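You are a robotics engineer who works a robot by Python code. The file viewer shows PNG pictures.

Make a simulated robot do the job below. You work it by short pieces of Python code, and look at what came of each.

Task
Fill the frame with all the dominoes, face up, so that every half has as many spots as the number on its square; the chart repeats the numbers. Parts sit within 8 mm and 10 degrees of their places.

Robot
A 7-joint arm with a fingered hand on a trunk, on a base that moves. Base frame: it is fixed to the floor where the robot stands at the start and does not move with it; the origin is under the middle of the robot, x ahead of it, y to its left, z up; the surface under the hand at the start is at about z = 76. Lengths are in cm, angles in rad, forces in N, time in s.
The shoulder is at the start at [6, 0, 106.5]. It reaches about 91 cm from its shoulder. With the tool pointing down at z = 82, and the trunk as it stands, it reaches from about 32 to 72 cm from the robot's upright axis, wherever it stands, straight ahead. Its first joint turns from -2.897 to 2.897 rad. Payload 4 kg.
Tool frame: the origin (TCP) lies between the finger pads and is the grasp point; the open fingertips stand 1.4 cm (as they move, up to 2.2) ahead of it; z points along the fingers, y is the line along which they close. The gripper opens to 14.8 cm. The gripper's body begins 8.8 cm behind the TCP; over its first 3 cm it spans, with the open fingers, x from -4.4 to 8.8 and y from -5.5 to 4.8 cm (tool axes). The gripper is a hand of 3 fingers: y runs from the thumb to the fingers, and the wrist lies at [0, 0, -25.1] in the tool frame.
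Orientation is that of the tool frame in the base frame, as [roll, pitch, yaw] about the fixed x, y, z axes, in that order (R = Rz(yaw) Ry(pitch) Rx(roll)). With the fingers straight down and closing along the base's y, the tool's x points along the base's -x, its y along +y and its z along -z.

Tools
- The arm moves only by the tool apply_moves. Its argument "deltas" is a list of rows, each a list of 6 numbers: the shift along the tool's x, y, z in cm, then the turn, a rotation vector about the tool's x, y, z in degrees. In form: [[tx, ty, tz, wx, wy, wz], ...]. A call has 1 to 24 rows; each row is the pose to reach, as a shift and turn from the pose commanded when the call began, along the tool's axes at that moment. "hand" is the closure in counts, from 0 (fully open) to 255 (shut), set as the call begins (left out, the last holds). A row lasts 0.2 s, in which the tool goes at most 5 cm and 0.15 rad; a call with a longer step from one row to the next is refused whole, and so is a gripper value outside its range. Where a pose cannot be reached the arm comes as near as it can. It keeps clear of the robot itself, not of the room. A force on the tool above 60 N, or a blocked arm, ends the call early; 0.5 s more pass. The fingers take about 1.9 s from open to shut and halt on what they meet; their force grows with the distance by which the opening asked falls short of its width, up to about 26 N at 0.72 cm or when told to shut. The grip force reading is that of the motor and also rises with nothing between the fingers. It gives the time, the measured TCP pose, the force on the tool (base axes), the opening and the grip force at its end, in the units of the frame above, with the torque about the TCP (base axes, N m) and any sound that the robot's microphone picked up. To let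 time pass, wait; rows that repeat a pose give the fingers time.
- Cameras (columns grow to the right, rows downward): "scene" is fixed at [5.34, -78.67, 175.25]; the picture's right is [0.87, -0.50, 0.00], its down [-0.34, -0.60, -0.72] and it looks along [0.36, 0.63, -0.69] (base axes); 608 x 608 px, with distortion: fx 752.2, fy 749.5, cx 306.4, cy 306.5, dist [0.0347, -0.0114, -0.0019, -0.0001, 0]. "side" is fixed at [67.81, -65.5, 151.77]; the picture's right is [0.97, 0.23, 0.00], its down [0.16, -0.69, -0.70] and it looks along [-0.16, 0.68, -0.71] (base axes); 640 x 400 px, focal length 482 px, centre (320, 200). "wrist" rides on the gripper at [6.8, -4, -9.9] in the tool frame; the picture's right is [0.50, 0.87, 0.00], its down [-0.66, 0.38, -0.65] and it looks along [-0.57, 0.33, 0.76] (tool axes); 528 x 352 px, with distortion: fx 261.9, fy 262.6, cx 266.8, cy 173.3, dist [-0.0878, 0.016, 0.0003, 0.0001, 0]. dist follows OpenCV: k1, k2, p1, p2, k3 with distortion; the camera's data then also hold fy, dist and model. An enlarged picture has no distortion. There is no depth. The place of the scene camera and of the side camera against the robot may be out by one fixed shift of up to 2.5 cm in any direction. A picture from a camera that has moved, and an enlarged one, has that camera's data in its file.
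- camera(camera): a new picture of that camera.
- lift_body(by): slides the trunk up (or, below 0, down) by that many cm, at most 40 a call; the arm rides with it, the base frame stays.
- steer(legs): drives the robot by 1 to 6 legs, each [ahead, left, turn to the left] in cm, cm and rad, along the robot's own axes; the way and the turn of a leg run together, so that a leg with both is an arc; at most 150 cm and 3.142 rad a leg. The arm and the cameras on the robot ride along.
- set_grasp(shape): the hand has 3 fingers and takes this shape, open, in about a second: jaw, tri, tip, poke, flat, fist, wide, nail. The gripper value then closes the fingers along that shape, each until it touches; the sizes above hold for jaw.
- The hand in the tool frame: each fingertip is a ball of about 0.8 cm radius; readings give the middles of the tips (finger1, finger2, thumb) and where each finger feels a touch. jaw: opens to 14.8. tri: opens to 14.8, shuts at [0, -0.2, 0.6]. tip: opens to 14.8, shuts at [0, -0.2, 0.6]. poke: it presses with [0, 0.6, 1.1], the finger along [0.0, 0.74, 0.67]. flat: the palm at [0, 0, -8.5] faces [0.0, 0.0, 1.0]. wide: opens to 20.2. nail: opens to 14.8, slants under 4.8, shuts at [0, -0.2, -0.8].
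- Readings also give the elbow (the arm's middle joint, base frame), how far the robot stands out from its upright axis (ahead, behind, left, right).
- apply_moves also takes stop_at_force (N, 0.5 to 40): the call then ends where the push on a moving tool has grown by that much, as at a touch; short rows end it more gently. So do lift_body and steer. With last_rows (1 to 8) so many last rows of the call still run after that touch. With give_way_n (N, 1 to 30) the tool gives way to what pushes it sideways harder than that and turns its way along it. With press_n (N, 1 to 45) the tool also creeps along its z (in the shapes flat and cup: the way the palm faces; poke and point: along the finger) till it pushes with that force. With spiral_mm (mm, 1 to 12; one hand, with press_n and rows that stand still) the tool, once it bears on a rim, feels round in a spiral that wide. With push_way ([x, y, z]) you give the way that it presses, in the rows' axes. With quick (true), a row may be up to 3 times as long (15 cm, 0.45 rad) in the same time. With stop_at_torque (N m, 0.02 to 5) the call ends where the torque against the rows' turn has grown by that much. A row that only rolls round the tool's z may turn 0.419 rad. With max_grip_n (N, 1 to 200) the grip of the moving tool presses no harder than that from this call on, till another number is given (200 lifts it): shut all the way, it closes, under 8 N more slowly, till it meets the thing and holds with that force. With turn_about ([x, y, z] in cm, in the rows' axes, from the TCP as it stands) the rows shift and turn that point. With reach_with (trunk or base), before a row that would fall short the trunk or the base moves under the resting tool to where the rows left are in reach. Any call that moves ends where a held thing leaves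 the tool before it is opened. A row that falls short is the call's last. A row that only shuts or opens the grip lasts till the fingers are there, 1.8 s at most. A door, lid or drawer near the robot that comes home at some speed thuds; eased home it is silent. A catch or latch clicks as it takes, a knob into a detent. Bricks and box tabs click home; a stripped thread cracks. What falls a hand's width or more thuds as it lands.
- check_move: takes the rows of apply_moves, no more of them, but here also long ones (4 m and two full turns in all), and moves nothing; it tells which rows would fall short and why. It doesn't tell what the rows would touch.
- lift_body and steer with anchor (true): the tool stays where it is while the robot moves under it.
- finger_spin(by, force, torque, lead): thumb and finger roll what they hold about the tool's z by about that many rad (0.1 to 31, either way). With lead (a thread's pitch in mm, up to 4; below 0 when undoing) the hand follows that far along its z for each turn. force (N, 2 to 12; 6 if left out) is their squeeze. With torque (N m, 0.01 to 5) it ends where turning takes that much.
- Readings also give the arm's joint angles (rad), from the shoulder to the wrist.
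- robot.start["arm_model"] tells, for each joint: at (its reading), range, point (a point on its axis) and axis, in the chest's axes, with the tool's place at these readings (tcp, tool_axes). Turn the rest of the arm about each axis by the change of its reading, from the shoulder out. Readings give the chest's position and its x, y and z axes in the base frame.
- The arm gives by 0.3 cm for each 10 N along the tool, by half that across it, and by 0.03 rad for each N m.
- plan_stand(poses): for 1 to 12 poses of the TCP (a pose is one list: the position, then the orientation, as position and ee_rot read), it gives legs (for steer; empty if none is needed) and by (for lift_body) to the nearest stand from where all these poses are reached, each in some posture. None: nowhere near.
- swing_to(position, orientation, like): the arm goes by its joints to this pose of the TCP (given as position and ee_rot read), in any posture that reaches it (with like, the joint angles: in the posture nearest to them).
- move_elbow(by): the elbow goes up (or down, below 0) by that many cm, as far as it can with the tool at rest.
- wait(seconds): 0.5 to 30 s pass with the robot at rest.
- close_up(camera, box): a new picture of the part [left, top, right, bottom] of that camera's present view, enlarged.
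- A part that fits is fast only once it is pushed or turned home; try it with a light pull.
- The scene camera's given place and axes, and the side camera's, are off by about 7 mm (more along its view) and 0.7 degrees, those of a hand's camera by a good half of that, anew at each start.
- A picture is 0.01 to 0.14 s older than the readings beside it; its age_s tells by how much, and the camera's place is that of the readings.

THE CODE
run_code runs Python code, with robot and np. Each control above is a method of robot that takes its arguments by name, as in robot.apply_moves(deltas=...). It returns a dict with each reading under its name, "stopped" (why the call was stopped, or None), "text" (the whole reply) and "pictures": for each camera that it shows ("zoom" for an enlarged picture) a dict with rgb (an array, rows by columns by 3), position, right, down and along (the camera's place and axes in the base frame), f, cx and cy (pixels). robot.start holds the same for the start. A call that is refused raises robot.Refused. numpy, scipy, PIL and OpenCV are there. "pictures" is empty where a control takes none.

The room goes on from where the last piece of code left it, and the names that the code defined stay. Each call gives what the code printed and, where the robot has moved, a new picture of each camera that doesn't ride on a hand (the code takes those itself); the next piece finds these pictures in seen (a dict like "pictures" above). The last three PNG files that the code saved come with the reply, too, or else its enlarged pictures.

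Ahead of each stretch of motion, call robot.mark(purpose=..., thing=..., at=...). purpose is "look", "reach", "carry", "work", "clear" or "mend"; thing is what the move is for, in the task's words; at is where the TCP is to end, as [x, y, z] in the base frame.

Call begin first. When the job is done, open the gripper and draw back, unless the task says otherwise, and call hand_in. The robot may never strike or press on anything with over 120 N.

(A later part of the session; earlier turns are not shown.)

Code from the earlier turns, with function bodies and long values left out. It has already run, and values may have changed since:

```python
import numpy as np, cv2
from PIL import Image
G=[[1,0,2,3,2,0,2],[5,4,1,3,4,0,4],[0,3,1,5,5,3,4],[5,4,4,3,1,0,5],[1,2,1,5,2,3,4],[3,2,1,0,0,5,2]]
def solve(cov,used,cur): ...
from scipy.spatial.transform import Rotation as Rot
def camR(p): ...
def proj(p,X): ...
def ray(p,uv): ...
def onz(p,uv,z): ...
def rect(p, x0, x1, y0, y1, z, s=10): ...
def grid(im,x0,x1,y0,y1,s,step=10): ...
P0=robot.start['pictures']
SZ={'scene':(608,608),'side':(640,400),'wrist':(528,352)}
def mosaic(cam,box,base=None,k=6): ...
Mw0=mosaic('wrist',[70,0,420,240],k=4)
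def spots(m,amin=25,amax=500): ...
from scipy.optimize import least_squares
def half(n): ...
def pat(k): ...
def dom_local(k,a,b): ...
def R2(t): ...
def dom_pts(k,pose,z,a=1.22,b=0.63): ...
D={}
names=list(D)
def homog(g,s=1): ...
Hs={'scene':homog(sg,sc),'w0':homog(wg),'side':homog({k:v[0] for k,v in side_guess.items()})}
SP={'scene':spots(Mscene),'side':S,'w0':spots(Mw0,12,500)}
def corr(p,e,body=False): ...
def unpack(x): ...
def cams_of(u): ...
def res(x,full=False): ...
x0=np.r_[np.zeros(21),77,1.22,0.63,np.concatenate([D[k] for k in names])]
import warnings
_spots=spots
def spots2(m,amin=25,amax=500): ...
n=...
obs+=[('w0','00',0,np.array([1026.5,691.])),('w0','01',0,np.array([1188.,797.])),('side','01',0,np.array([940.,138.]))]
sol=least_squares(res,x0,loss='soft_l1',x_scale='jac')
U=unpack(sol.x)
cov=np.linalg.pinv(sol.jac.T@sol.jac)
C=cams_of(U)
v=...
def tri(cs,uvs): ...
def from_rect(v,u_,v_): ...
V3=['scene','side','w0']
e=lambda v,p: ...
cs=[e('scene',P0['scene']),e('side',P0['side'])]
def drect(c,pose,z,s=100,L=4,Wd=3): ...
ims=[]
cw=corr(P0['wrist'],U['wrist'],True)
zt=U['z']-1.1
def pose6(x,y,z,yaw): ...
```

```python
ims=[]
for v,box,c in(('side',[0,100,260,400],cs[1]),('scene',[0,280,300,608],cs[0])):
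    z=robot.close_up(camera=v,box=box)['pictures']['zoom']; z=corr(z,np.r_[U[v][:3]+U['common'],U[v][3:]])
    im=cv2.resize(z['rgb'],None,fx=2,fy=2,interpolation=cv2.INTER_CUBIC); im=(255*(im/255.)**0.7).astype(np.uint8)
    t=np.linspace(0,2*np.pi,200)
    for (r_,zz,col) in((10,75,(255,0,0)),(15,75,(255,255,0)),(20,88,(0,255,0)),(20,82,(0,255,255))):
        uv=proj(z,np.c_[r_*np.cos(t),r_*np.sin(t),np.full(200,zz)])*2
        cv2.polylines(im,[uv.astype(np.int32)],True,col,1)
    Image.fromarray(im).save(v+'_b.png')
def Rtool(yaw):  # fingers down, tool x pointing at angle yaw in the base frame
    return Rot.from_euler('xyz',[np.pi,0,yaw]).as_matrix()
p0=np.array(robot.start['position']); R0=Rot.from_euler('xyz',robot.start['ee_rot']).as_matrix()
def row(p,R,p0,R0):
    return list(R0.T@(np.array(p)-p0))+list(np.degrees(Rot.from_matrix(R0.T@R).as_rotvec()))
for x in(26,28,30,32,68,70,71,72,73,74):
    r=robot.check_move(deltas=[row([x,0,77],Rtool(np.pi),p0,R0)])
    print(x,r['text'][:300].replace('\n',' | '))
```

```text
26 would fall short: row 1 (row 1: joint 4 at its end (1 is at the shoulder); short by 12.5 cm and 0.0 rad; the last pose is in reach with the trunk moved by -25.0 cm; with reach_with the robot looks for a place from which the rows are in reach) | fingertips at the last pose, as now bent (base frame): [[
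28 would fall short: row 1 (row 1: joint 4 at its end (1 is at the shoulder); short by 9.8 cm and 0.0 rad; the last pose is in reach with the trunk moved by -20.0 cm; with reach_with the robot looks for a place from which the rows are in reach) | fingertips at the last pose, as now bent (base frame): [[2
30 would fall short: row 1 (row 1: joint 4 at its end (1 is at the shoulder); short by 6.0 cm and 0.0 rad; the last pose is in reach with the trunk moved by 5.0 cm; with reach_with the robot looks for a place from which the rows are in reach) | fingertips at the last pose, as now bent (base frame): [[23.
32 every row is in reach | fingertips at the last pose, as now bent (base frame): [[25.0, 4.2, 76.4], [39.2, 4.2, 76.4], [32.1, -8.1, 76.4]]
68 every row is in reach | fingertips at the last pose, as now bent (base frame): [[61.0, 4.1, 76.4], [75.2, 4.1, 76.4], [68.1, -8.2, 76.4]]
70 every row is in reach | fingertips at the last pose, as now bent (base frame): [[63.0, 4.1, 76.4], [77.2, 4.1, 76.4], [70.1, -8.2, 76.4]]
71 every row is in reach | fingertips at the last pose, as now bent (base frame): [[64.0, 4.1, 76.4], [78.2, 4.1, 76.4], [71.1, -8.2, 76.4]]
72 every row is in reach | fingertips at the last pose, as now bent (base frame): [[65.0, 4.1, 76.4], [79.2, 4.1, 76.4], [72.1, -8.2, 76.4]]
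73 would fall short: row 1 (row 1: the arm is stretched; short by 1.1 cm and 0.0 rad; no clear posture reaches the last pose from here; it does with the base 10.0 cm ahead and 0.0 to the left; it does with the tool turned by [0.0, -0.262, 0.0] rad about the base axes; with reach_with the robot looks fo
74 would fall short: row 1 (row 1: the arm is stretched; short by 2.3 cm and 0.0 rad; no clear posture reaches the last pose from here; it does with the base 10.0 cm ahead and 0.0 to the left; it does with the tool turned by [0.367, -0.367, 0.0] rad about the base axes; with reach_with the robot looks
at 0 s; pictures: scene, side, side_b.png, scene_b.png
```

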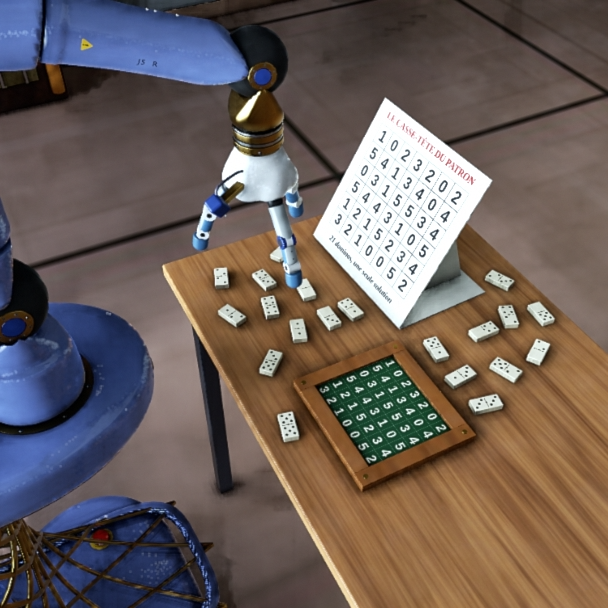

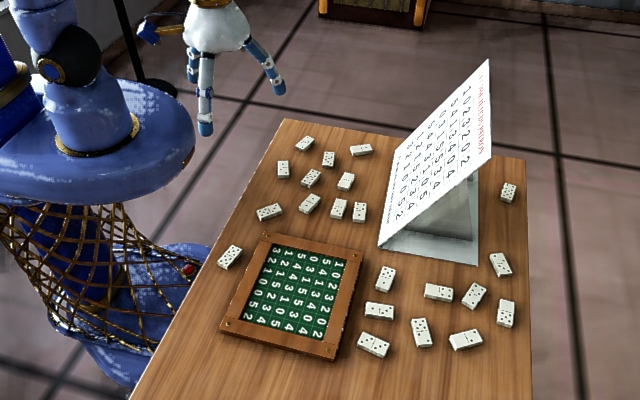

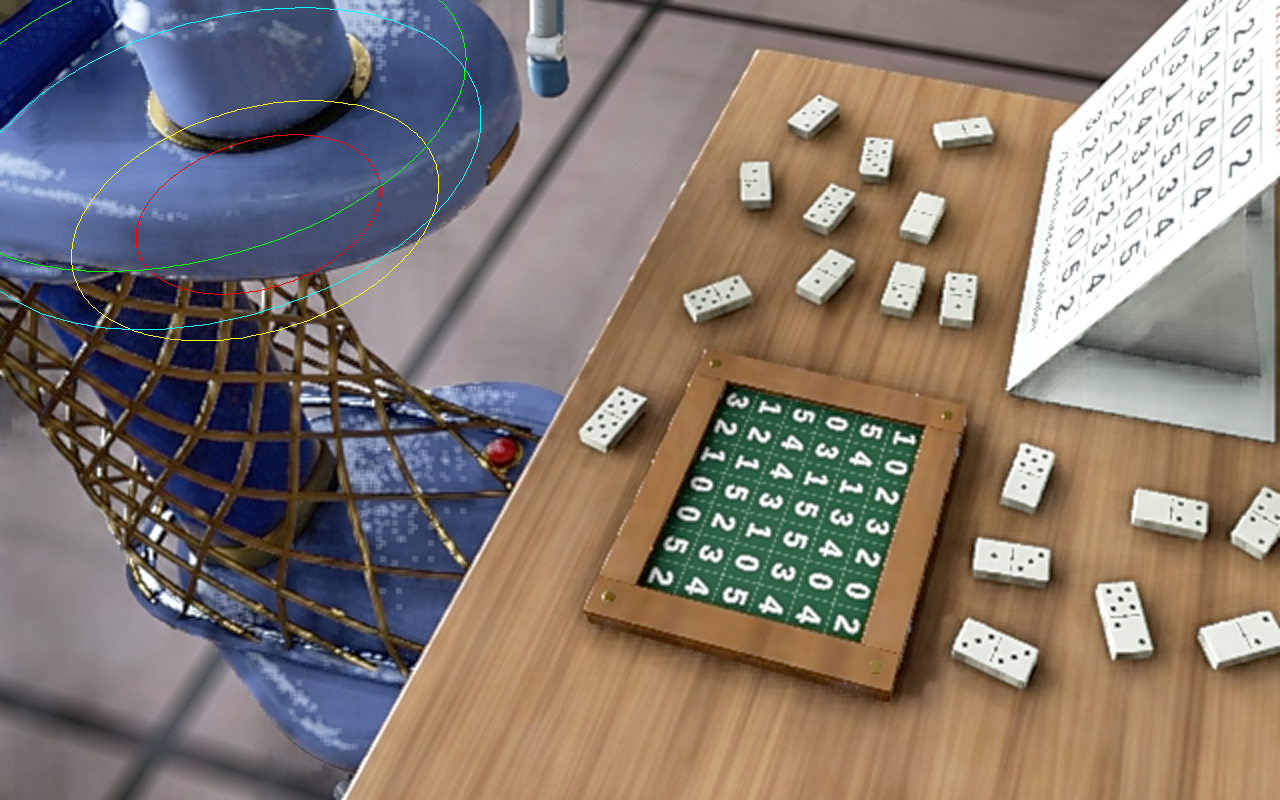

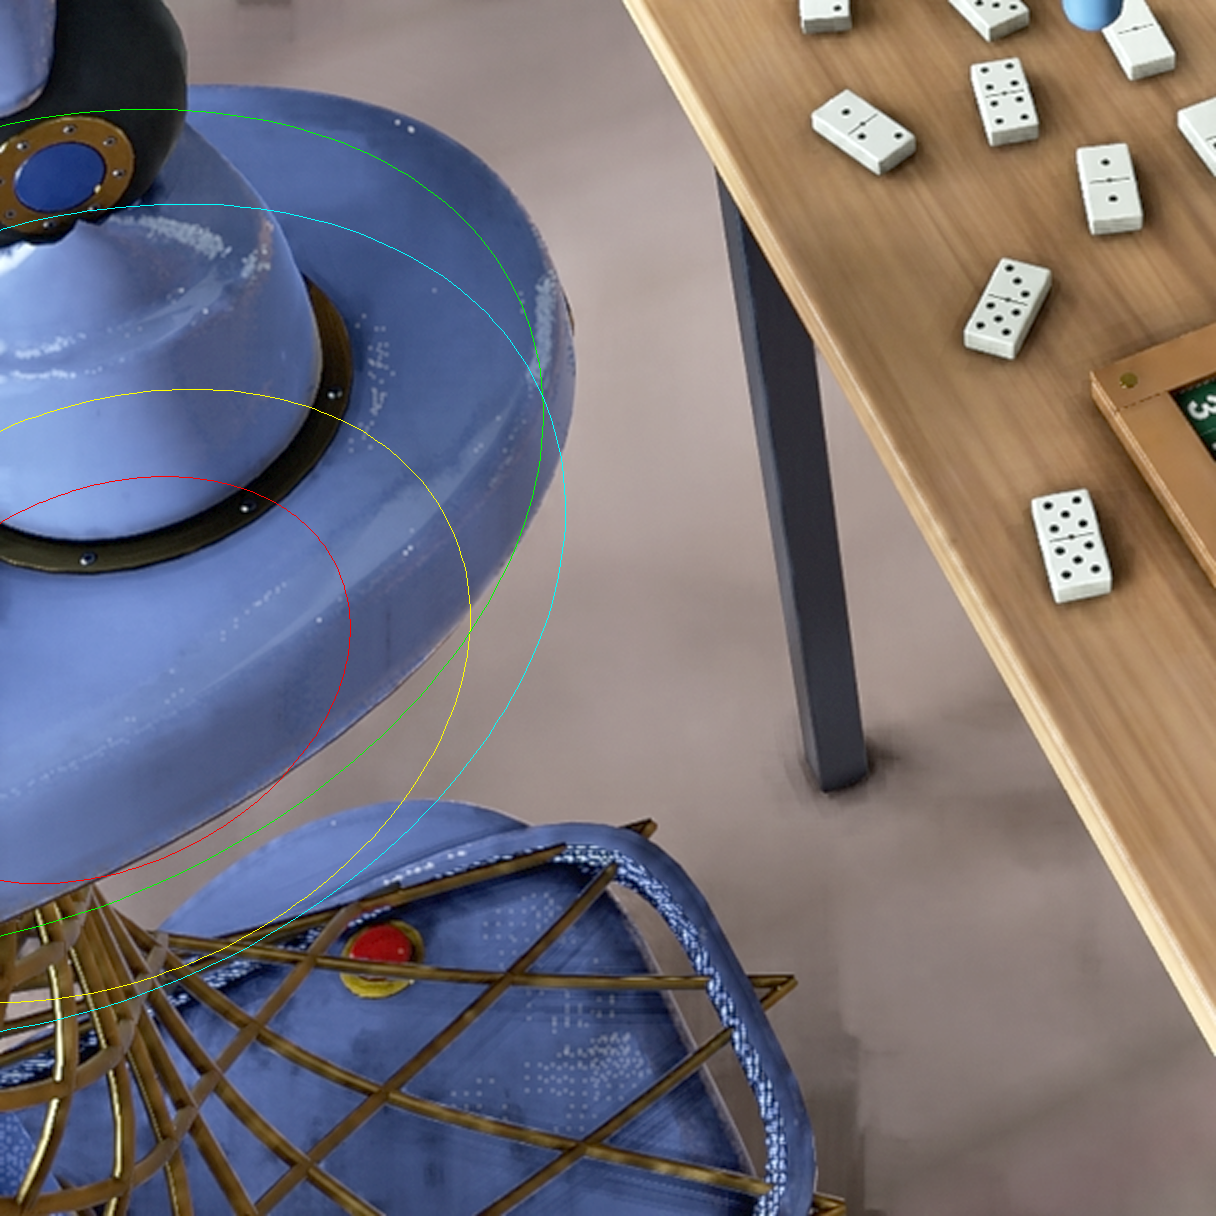

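```python
ims=[]
for v,box in(('side',[170,40,310,140]),('scene',[180,160,320,300])):
    z=robot.close_up(camera=v,box=box)['pictures']['zoom']; z=corr(z,np.r_[U[v][:3]+U['common'],U[v][3:]])
    im=cv2.resize(z['rgb'],None,fx=2,fy=2,interpolation=cv2.INTER_CUBIC); im=(255*(im/255.)**0.8).astype(np.uint8)
    for ft in robot.start['fingertips']:
        X=np.array([38.95,-7.25,108.3])+R0@np.array(ft); uv=proj(z,X)*2
        rr=0.8*z['f']*2/((X-z['position'])@z['along'])
        cv2.circle(im,tuple(uv.astype(int)),int(rr),(255,0,0),1)
    Image.fromarray(im).save(v+'_b.png')
Image.fromarray(robot.close_up(camera='wrist',box=[200,200,350,352])['pictures']['zoom']['rgb']).save('c.png')
```

```text
at 0 s; pictures: side_b.png, scene_b.png, c.png
```

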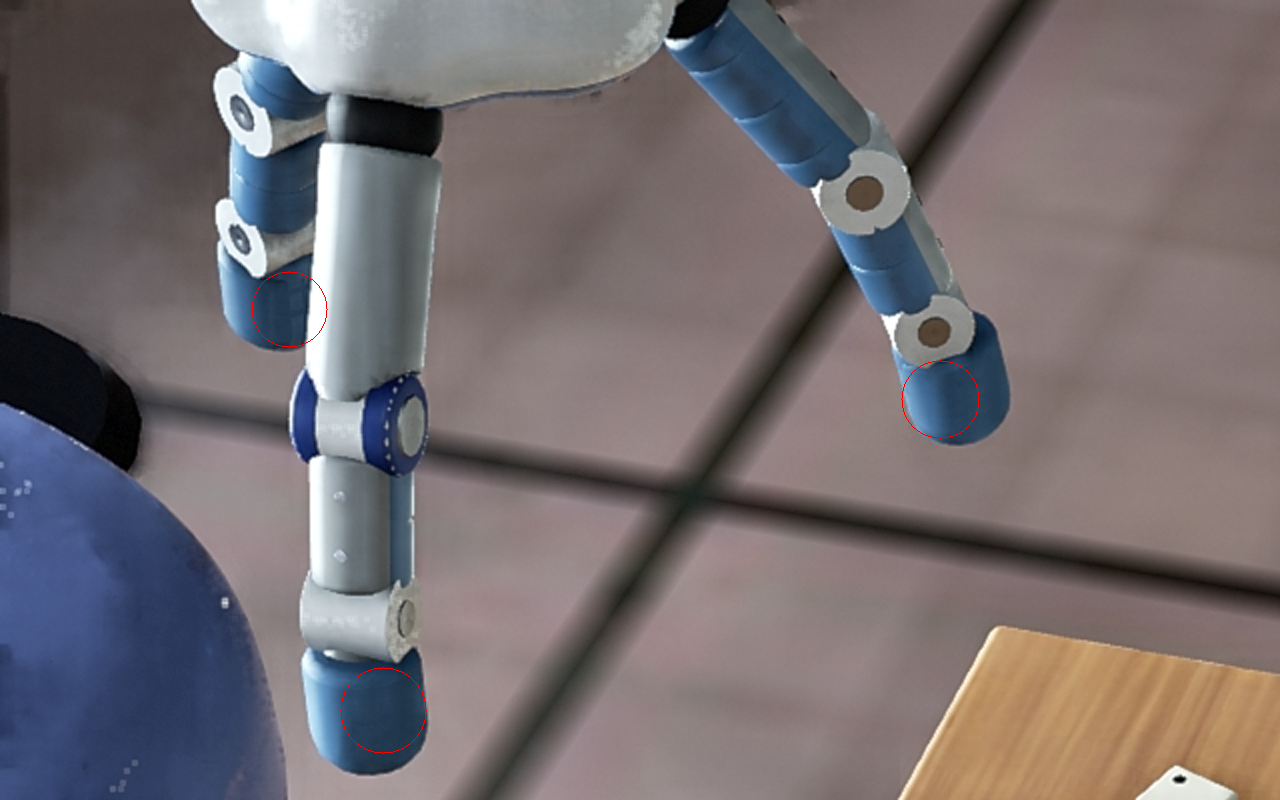

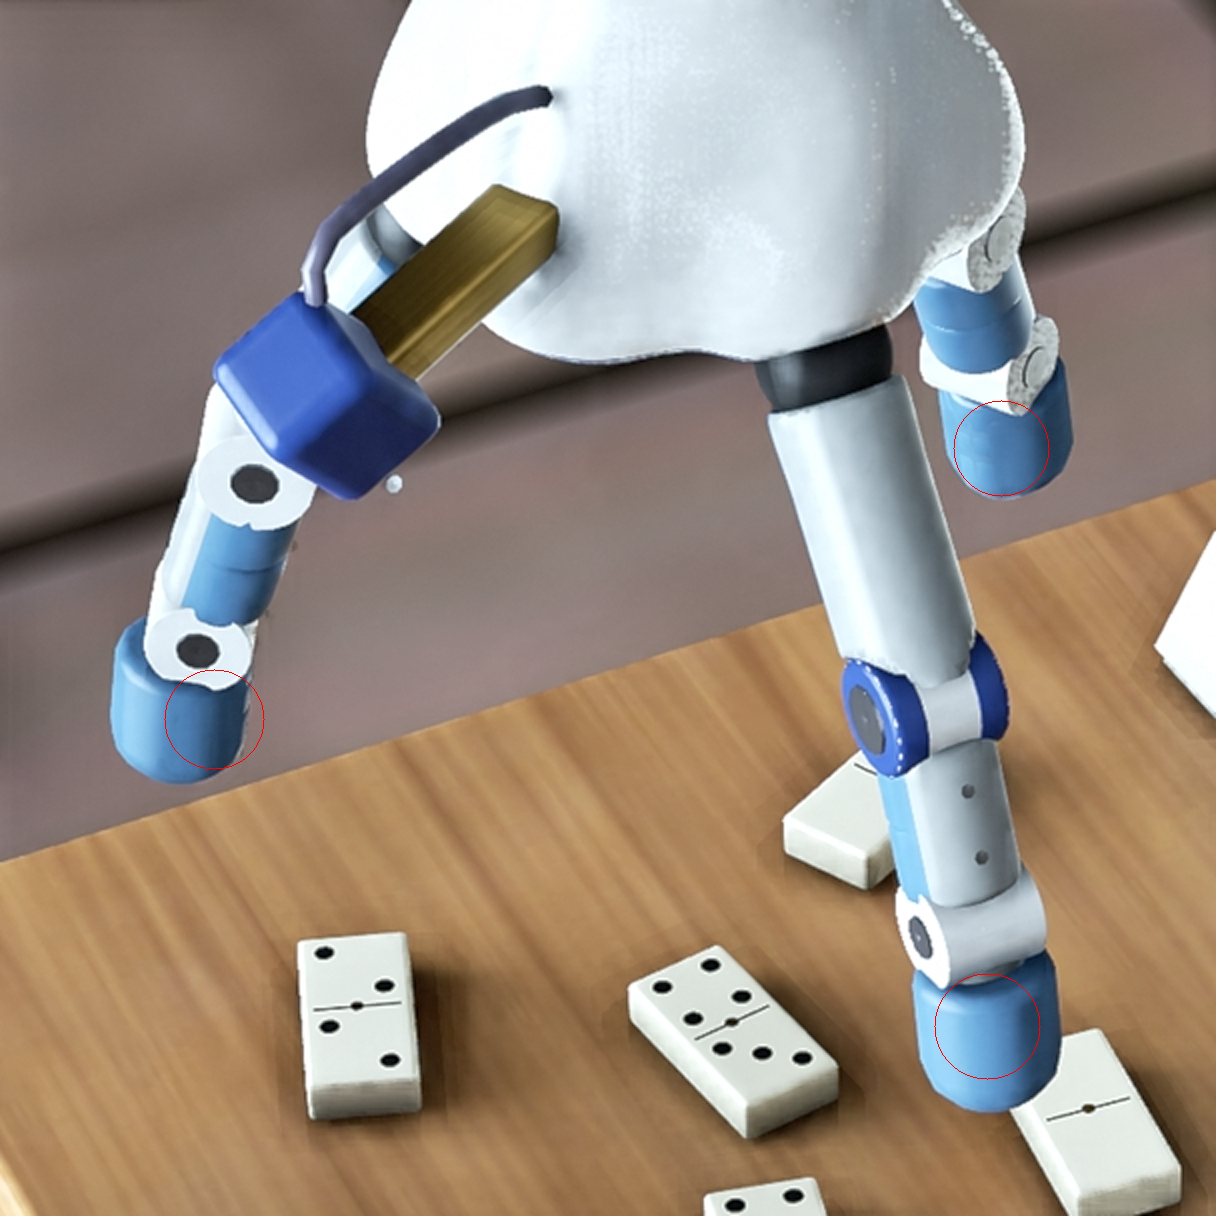

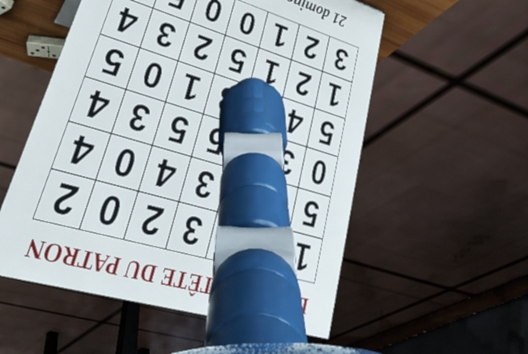

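```python
from scipy.ndimage import map_coordinates, gaussian_filter, gaussian_filter1d
def sample(c,X):
    m=proj(c,X).astype(np.float32)
    return cv2.remap(c['rgb'],m[...,0],m[...,1],cv2.INTER_CUBIC,borderMode=cv2.BORDER_CONSTANT)
# frame coordinates: a along base +x (row 0 at +a), b along base +y (col 0 at +b); F=[x,y,theta,z,pitch]
F=np.array([52.5,-19.45,np.radians(-2.3),76.28,2.55])
def f2w(ab,z=None,F_=None):
    f=F if F_ is None else F_
    q=np.asarray(ab,float)@R2(f[2]).T+f[:2]
    return np.concatenate([q,np.full(q.shape[:-1]+(1,),f[3] if z is None else z)],-1)
def w2f(X): return (np.asarray(X)[...,:2]-F[:2])@R2(F[2])
def cross_obs(c):
    out=[]
    t=np.arange(-0.3,0.301,0.01); s_=np.r_[np.arange(-0.9,-0.2,0.02),np.arange(0.2,0.9,0.02)]
    for i in range(-2,3):
        for j in np.arange(-2.5,3,1):
            a0,b0=i*F[4],j*F[4]; off=[]
            for ax in(0,1):
                T,S_=np.meshgrid(t,s_); ab=np.stack([a0+T,b0+S_] if ax==0 else [a0+S_,b0+T],-1)
                im=sample(c,f2w(ab)).astype(float)
                if (im[...,2]>im[...,1]+5).mean()>0.02 or im.mean()<10: off=None;break
                pr=im.mean(2).mean(0); pr=gaussian_filter1d(pr,2); k=pr[8:-8].argmax()+8
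                w=np.clip(pr[k-8:k+9]-0.5*(pr[k]+np.median(pr)),0,None); off.append((t[k-8:k+9]*w).sum()/w.sum())
            if off: out.append(((i,j),proj(c,f2w(np.array([a0+off[0],b0+off[1]])))))
    return out
for it in range(2):
    GO={v:cross_obs(C[v]) for v in C}
    def rg(f): return np.concatenate([(proj(C[v],f2w(np.array([o[0] for o in GO[v]])*f[4],F_=f))-np.array([o[1] for o in GO[v]])).ravel() for v in C])
    s=least_squares(rg,F,loss='soft_l1',f_scale=0.3); F=s.x; print(F,np.degrees(F[2]),np.median(abs(s.fun)),[len(GO[v]) for v in GO])
def frect(c,z,s=50,A=11.5,B=12.5):
    vv,uu=np.mgrid[0:int(2*A*s)+1,0:int(2*B*s)+1]
    return sample(c,f2w(np.stack([A-vv/s,B-uu/s],-1),z))
for v,f in zip(('scene','side'),'ab'):
    im=frect(C[v],76.79)
    cv2.rectangle(im,(int(round(625-3.5*F[4]*50)),int(round(575-3*F[4]*50))),(int(round(625+3.5*F[4]*50)),int(round(575+3*F[4]*50))),(255,0,0),1)
    Image.fromarray(im).save(f+'.png')
# rim edges on the occluding (near) sides
for v,ax,sg_ in(('scene',0,-1),('scene',1,-1),('side',1,-1),('side',0,1),('w0',0,-1),('w0',1,1)):
    n=(3,3.5)[ax]*F[4]; t=np.arange(n-0.5,n+0.5,0.01)*sg_; s_=np.arange(-5,5,0.05) if v!='w0' else np.arange(-2,6,0.05)
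    T,S_=np.meshgrid(t,s_); im=sample(C[v],f2w(np.stack([T,S_] if ax==0 else [S_,T],-1),76.79)).astype(float)
    pr=np.median(im[...,0]-im[...,1],0); g=np.gradient(gaussian_filter1d(pr,2)); print(v,ax,sg_,t[g.argmax()].round(3),'grid edge',round(n,3))
```

```text
[ 5.25093905e+01 -1.94138292e+01 -4.22259544e-02  7.62825282e+01
  2.54924717e+00] -2.419368972092765 0.10979632393673455 [30, 30, 28]
[ 5.25095072e+01 -1.94139018e+01 -4.22231840e-02  7.62825341e+01
  2.54923972e+00] -2.4192102431385734 0.10924133530895119 [30, 30, 28]
scene 0 -1 -7.668 grid edge 7.648
scene 1 -1 -8.942 grid edge 8.922
side 1 -1 -8.932 grid edge 8.922
side 0 1 7.638 grid edge 7.648
w0 0 -1 -7.658 grid edge 7.648
w0 1 1 8.902 grid edge 8.922
at 0 s; pictures: a.png, b.png
```

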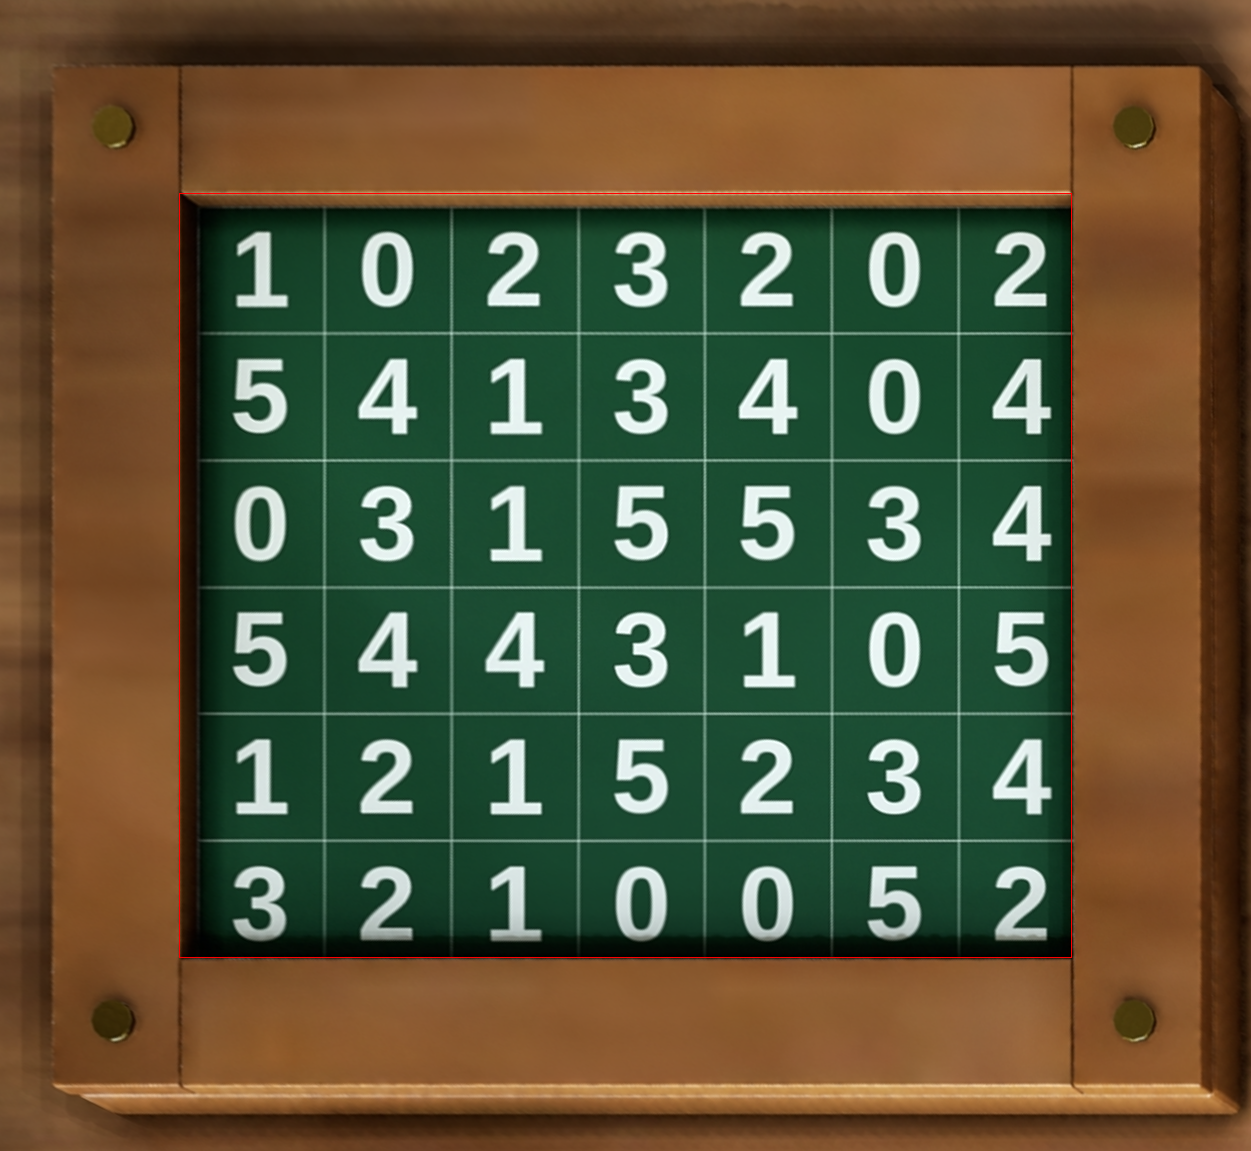

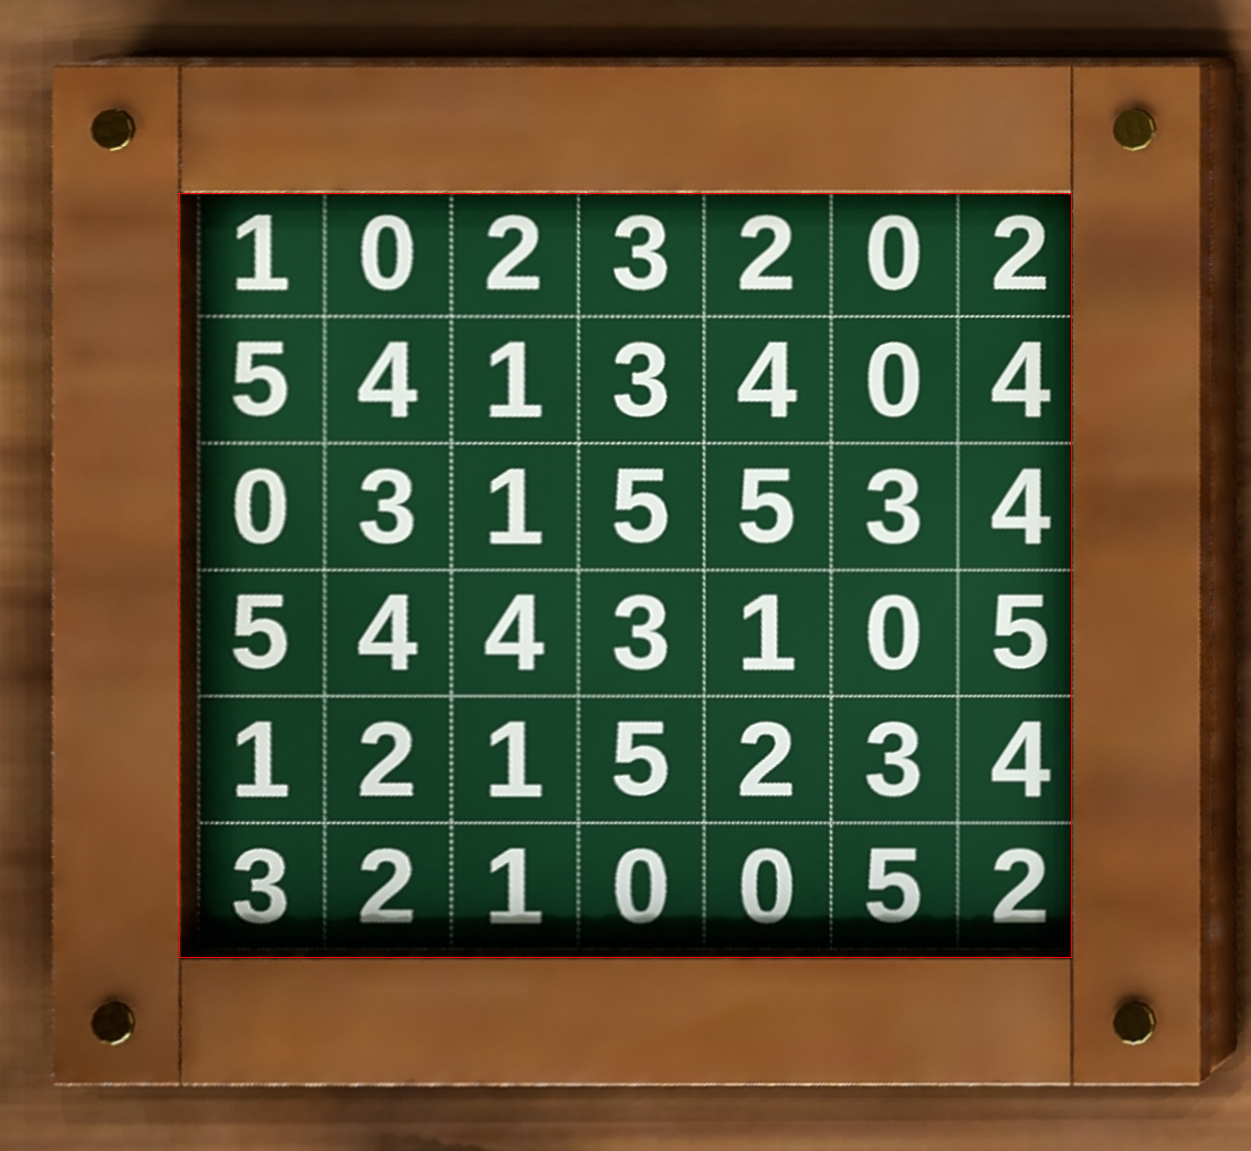

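```python
src=r'''
import numpy as np, cv2
A_,B_=1.233,0.6371; DL,DW,DH=4.93,2.45,1.1
def dom_tex(k,s=100,L=2.3,Wd=1.1):
    vv,uu=np.mgrid[0:int(round(2*Wd*s))+1,0:int(round(2*L*s))+1]; u=uu/s-L; v=Wd-vv/s
    t=np.ones(u.shape,np.float32)
    for i,(a,b) in enumerate(dom_local(k,A_,B_)):
        r=0.15 if i==0 else 0.218
        t=np.minimum(t,np.clip((np.hypot(u-a,v-b)-r)*s+0.5,0,1))
    t=np.minimum(t,np.maximum(np.clip((abs(u)-0.033)*s+0.5,0,1),np.clip((abs(v)-0.97)*s+0.5,0,1)))
    return t.astype(np.float32)
TEX={k:dom_tex(k) for k in names}
def T_of(x,y,z,th):
    T=np.eye(4); T[:2,:2]=R2(th); T[:3,3]=x,y,z; return T
def app(T,X): return np.asarray(X)@T[:3,:3].T+T[:3,3]
def Tinv(T):
    o=np.eye(4); o[:3,:3]=T[:3,:3].T; o[:3,3]=-T[:3,:3].T@T[:3,3]; return o
def Texp(e):
    T=np.eye(4); T[:3,:3]=Rot.from_rotvec(e[3:]).as_matrix(); T[:3,3]=e[:3]; return T
def Tlog(T): return np.r_[T[:3,3],Rot.from_matrix(T[:3,:3]).as_rotvec()]
def yaw_of(T): return np.arctan2(T[1,0],T[0,0])
def wrap(a): return (a+np.pi)%(2*np.pi)-np.pi
def camT(c):
    T=np.eye(4); R=camR(c); u,_,vt=np.linalg.svd(R); T[:3,:3]=(u@vt).T; T[:3,3]=c['position']; return T
def withT(c,T):
    q=dict(c); q['position']=T[:3,3].copy(); q['right'],q['down'],q['along']=T[:3,:3].T.copy(); return q
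def plane_img(c,T,L,Wd,s):
    vv,uu=np.mgrid[0:int(round(2*Wd*s))+1,0:int(round(2*L*s))+1]
    return sample(c,app(T,np.stack([uu/s-L,Wd-vv/s,np.zeros(uu.shape)],-1)))
def peak(m):
    j,i=np.unravel_index(m.argmax(),m.shape)
    if j==0 or i==0 or j==m.shape[0]-1 or i==m.shape[1]-1: return None
    dx=0.5*(m[j,i-1]-m[j,i+1])/(m[j,i-1]-2*m[j,i]+m[j,i+1]-1e-9); dy=0.5*(m[j-1,i]-m[j+1,i])/(m[j-1,i]-2*m[j,i]+m[j+1,i]-1e-9)
    return i+dx-(m.shape[1]-1)/2, j+dy-(m.shape[0]-1)/2, m[j,i]
def infront(c,X,mg=0):
    d=(np.asarray(X)-c['position'])@camR(c).T
    if d[2]<1 or np.hypot(d[0],d[1])/d[2]>1.6: return False
    uv=proj(c,X); h,w=c['rgb'].shape[:2]
    return mg<uv[0]<w-mg and mg<uv[1]<h-mg
def pxcm(c,X): return c['f']/((np.asarray(X)-c['position'])@c['along'])
def coarse(c,k,T,rng=1.0,angs=(0,)):
    best=(None,-1); t=cv2.GaussianBlur(TEX[k],(0,0),5)[::4,::4]
    t=np.pad(t,3,constant_values=1.0); t=np.pad(t,2,constant_values=0.55)
    L=(t.shape[1]-1)/50; Wd=(t.shape[0]-1)/50
    for a in angs:
        Ta=T@T_of(0,0,0,a)
        im=plane_img(c,Ta,L+rng,Wd+rng,25).astype(np.float32).min(2)
        p=peak(cv2.matchTemplate(im,t,cv2.TM_CCOEFF_NORMED))
        if p and p[2]>best[1]: best=(Ta@T_of(p[0]/25,-p[1]/25,0,0),p[2])
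    return best
def dom_obs(c,k,T,rng=0.25,thr=0.9):
    """features of domino k (top face pose T) in picture c: (local xyz, uv, sigma px)"""
    if not infront(c,T[:3,3]): return []
    s=100; ppc=pxcm(c,T[:3,3]); n=int(rng*s)
    im=plane_img(c,T,2.3+n/s,1.1+n/s,s).astype(np.float32); g=im[...,2]
    bl=max(1.0,0.9*s/ppc); t=cv2.GaussianBlur(TEX[k],(0,0),bl,borderType=cv2.BORDER_REPLICATE)
    fs=[(a,b,0.32,1.0) for a,b in dom_local(k,A_,B_)[1:]]+[(0,0,0.3,2.0),(0,0.86,0.22,2.5),(0,-0.86,0.22,2.5)]
    out=[]
    for a,b,h,sg in fs:
        if sg>2 and ppc<14: continue
        cu,cv_=int(round((a+2.3)*s)),int(round((1.1-b)*s)); hh=int(h*s)
        tt=t[cv_-hh:cv_+hh+1,cu-hh:cu+hh+1]; pi=g[cv_-hh:cv_+hh+1+2*n,cu-hh:cu+hh+1+2*n]
        p=peak(cv2.matchTemplate(pi,tt,cv2.TM_CCOEFF_NORMED))
        if p is None or p[2]<(thr if sg==1 else thr-0.08): continue
        i0,j0=int(round(p[0])),int(round(p[1])); pa=im[cv_-hh+n+j0:cv_+hh+1+n+j0,cu-hh+n+i0:cu+hh+1+n+i0][tt>0.9]
        if len(pa):
            mu=pa.mean(0)
            if mu.min()<55 or mu.min()/mu.max()<0.7 or pa.min(1).std()>0.13*mu.min(): continue
        out.append((np.array([a,b,0.]),proj(c,app(T,[a+p[0]/s,b-p[1]/s,0])),sg*0.1))
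    return out
def cell_ab(r,c_): return np.array([(2.5-r)*F[4],(3-c_)*F[4]])
def cellT(r,c_):
    X=f2w(cell_ab(r,c_)); return T_of(X[0],X[1],X[2],F[2])
def digit_obs(c,cells,rng=0.3,thr=0.95):
    out=[]; s=50; n=int(rng*s)
    for rc in cells:
        T=cellT(*rc)
        if not infront(c,T[:3,3],4): continue
        ppc=pxcm(c,T[:3,3]); t=cv2.GaussianBlur(DIG[G[rc[0]][rc[1]]],(0,0),max(0.5,0.7*s/ppc))
        g=plane_img(c,T,0.9+n/s,0.74+n/s,s).astype(np.float32)[...,0]
        p=peak(cv2.matchTemplate(g,t,cv2.TM_CCOEFF_NORMED))
        if p is None or p[2]<thr: continue
        out.append((T[:3,3].copy(),proj(c,app(T,[p[0]/s,-p[1]/s,0])),0.12))
    return out
'''
exec(src); open('lib1.py','w').write(src)
DIG={}
for d in range(6):
    ims=[plane_img(C[v],cellT(r,c_),0.9,0.74,50).astype(np.float32)[...,0] for v in('scene','side') for r in range(0,5) for c_ in range(0,6) if G[r][c_]==d]
    DIG[d]=np.mean([(i-i.mean())/i.std() for i in ims],0).astype(np.float32)
allcells=[(r,c_) for r in range(6) for c_ in range(7)]
ZT=U['z']
DT={k:T_of(U['D'][k][0],U['D'][k][1],ZT,U['D'][k][2]) for k in names}
def fit_dom(k,T,cams,free=(0,1,5),prior=None,it=2,rng=0.25):
    for _ in range(it):
        O=[(c,dom_obs(c,k,T,rng)) for c in cams]; O=[(c,o) for c,o in O if o]
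        if not O: return T,0,0
        def mk(x):
            e=np.zeros(6); e[list(free)]=x; return T@Texp(e)
        def r(x):
            Tn=mk(x)
            return np.concatenate([((proj(c,app(Tn,[q[0] for q in o]))-[q[1] for q in o])/np.array([q[2] for q in o])[:,None]).ravel() for c,o in O]+[x/0.5])
        s=least_squares(r,np.zeros(len(free)),loss='soft_l1'); T=mk(s.x); rng=0.12
    return T,[len(o) for c,o in O],float(np.sqrt((s.fun**2).mean()))
for k in names:
    T,n,e_=fit_dom(k,DT[k],list(C.values())); print(k,(Tlog(Tinv(DT[k])@T)*[1,1,1,57,57,57]).round(3)[[0,1,5]],n,round(e_,2)); DT[k]=T
for c in list(C.values())+[cw]:
    o=digit_obs(c,allcells); r_=proj(c,np.array([q[0] for q in o]))-[q[1] for q in o]; print(len(o),r_.mean(0).round(2),r_.std(0).round(2))
o=[(app(DT[k],q[0]),q[1]) for k in names for q in dom_obs(cw,k,DT[k],thr=0.85)]
r_=proj(cw,np.array([q[0] for q in o]))-[q[1] for q in o]; print(len(o),r_.mean(0).round(2),r_.std(0).round(2))
```

```text
22 [ 0.    -0.     0.001] [7, 7, 7] 0.44
01 [-0.018 -0.001 -0.18 ] [1, 4, 4] 0.4
34 [-0.    -0.001  0.002] [10, 10, 10] 0.46
12 [ 0.     0.    -0.003] [6, 6, 6] 0.44
44 [ 0.    -0.    -0.004] [11, 11, 11] 0.33
00 [-0.005 -0.004  0.275] [3, 3, 3] 0.38
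11 [-0.001 -0.     0.017] [5, 5, 5] 0.48
03 [ 0.    -0.    -0.002] [6, 6, 6] 0.45
14 [-0.    -0.001 -0.009] [8, 8, 8] 0.36
35 [-0.     0.    -0.004] [11, 11, 11] 0.39
55 [ 0.    -0.    -0.005] [13, 13] 0.44
45 [-0.    -0.     0.005] [12] 0.39
23 [ 0.    -0.    -0.009] [8, 8, 7] 0.71
15 [ 0.    0.   -0.02] [9, 9, 9] 0.65
04 [-0.     0.001  0.002] [7, 7, 7] 0.42
24 [0.    0.    0.014] [9, 9, 9] 0.43
05 [-0.     0.    -0.001] [8, 8, 8] 0.5
13 [ 0.    -0.    -0.009] [7, 7, 7] 0.6
25 [ 0.    -0.    -0.002] [10, 10, 10] 0.44
02 [-0.    0.   -0.01] [5, 5, 5] 0.51
33 [-0.    -0.    -0.008] [9, 9] 0.57
42 [-0.13 -0.09] [0.16 0.15]
42 [0.   0.08] [0.14 0.12]
36 [-0.02 -0.06] [0.13 0.12]
35 [0.44 0.39] [0.06 0.06]
76 [0.46 0.43] [0.21 0.14]
at 0 s; pictures: none, as the robot has not moved
```

```python
src=r'''
def fix(p):
    q=dict(p); q['cx']=p['cx']-0.5; q['cy']=p['cy']-0.5; q['position']=np.array(p['position'],float); return q
def Ttool(x,y,z,yaw):
    T=np.eye(4); T[:3,:3]=Rtool(yaw); T[:3,3]=x,y,z; return T
def readT(r):
    T=np.eye(4); T[:3,:3]=Rot.from_euler('xyz',r['ee_rot']).as_matrix(); T[:3,3]=r['position']; return T
def rows_of(Ts,T0):
    out=[]
    for T in Ts:
        e=Tlog(Tinv(T0)@T); out.append([float(v) for v in np.r_[e[:3],np.degrees(e[3:])]])
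    return out
def brief(r):
    return {k:r.get(k) for k in('stopped','time_s','position','ee_rot','contact_force','grip_width','grasp_force')}
def go(Ts,**kw):
    global CMD,LAST
    r=robot.apply_moves(deltas=rows_of(Ts,CMD),**kw); LAST=r
    if r['stopped']: print('STOPPED',r['text']); CMD=readT(r)
    else: CMD=Ts[-1].copy()
    LOG.append((CMD.copy(),{k:v for k,v in r.items() if k!='pictures'},kw))
    return r
def prof(n,ramp):
    v=np.array([min(1,(i+0.7)/ramp,(n-i-0.3)/ramp) for i in range(n)]); return np.cumsum(v)/v.sum()
def arc(T0,T1,dyaw,ztop=None,up=1,down=2,vmax=4.6,wmax=0.146):
    """lift, swing across while turning by dyaw, come down; a list of poses"""
    p0,p1=T0[:3,3],T1[:3,3]; d=np.linalg.norm((p1-p0)[:2])
    if ztop is None: ztop=max(p0[2],p1[2])
    R0_=T0[:3,:3]; Rres=Rot.from_matrix(T1[:3,:3]@(Rot.from_rotvec([0,0,dyaw]).as_matrix()@R0_).T).as_rotvec()
    for n in range(2,60):
        h=np.r_[np.zeros(up),prof(n,2.5),np.ones(down)]; g=np.r_[np.zeros(up),prof(n,1.3),np.ones(down)]; N=len(h)
        nu=min(up+3,N//2) if ztop>p0[2]+1e-6 else 0; nd=(min(down+3,N-nu) if nu else N) if ztop>p1[2]+1e-6 else 0
        z=np.full(N,float(ztop))
        if nu: z[:nu]=p0[2]+(ztop-p0[2])*np.sin(np.arange(1,nu+1)/nu*np.pi/2)**1.3
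        if nd: z[N-nd:]=ztop+(p1[2]-ztop)*(0.5-0.5*np.cos(np.arange(1,nd+1)/nd*np.pi))
        Ts=[]
        for i in range(N):
            T=np.eye(4); T[:3,:3]=Rot.from_rotvec(Rres*g[i]).as_matrix()@Rot.from_rotvec([0,0,dyaw*g[i]]).as_matrix()@R0_
            T[:3,3]=p0+(p1-p0)*h[i]; T[2,3]=z[i]; Ts.append(T)
        st=np.array([Tlog(Tinv(a)@b) for a,b in zip([T0]+Ts[:-1],Ts)])
        if np.linalg.norm(st[:,:3],axis=1).max()<vmax and np.linalg.norm(st[:,3:],axis=1).max()<wmax: return Ts
def line(T0,T1,n):
    e=Tlog(Tinv(T0)@T1); return [T0@Texp(e*s) for s in (0.5-0.5*np.cos(np.arange(1,n+1)/n*np.pi))]
def mark(p,thing,T): robot.mark(purpose=p,thing=thing,at=[round(float(v),1) for v in T[:3,3]])
def dn(k): return 'domino %s-%s'%(k[0],k[1])
def zoomcam(v,X,half=6.0,kmax=6):
    """enlarged picture of a fixed camera round the world point X, with the calibrated pose"""
    base=BASE[v]; uv=proj(base,np.array(X,float))+0.5; W_,H_=SZ[v]
    h=max(half*pxcm(base,X),H_/kmax/2); w=h*W_/H_
    l=min(max(uv[0]-w,0),W_-2*w); t=min(max(uv[1]-h,0),H_-2*h)
    z=fix(robot.close_up(camera=v,box=[int(l),int(t),int(l+2*w),int(t+2*h)])['pictures']['zoom'])
    return withT(z,camT(base))
'''
exec(src); open('lib2.py','w').write(src)
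BASE={v:withT(fix(P0[v]),camT(C[v])) for v in('scene','side')}
LOG=[]; CMD=Ttool(38.93,-7.25,108.26,np.pi)
T=DT['13']; yaw=yaw_of(T)+np.pi
Tg=Ttool(T[0,3],T[1,3],85,yaw)@T_of(0,0.65,0,0)
Ts=arc(CMD,Tg,wrap(yaw-np.pi),up=0,down=1); print(len(Ts),robot.check_move(deltas=rows_of(Ts,CMD))['text'])
mark('reach',dn('13'),Tg)
r=go(Ts,hand=155); print(r['text']); print(CMD[:3,3])
w1=fix(robot.camera(camera='wrist')['pictures']['wrist'])
Image.fromarray(w1['rgb']).resize((1056,704),Image.LANCZOS).save('a.png')
for v,f in(('scene','b'),('side','c')): Image.fromarray(zoomcam(v,Tg[:3,3]-[0,0,2],8)['rgb']).save(f+'.png')
```

```text
13 every row is in reach
fingertips at the last pose, as now bent (base frame): [[60.9, -15.6, 84.4], [75.0, -14.9, 84.4], [68.5, -27.5, 84.4]]
time_s: 3.0
position: [68.17, -19.28, 84.91]
ee_rot: [3.138, 0.0, -3.092]
contact_force: [0.3, -0.1, 0.1]
torque: [0.01, 0.0, 0.02]
grip_width: 5.69
grasp_force: 0.0
shape: jaw
fingertips: [[3.29, 1.76, 0.57], [-3.17, 1.79, 0.69], [0.08, -3.76, 0.61]]
joint angles: [0.246, 1.227, -0.192, 0.6, 0.19, 1.325, -1.976]
elbow: [37.62, -8.79, 114.53]
joints allow a turn about the tool's z of: [5.061, -1.047]
trunk travel left (down, up): [-50.0, 9.0]
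robot x, y, heading: [-0.51, -0.13, -0.001]
stands out: [74.8, 28.5, 31.8, 26.7]
chest position: [0.0, 0.02, 106.49]
chest axes: [[1.0, 0.0, -0.0001], [0.0, 1.0, 0.0], [0.0001, 0.0, 1.0]]
[ 68.15171015 -19.31705143  85.        ]
at 3 s; pictures: scene, side, a.png, b.png, c.png
```

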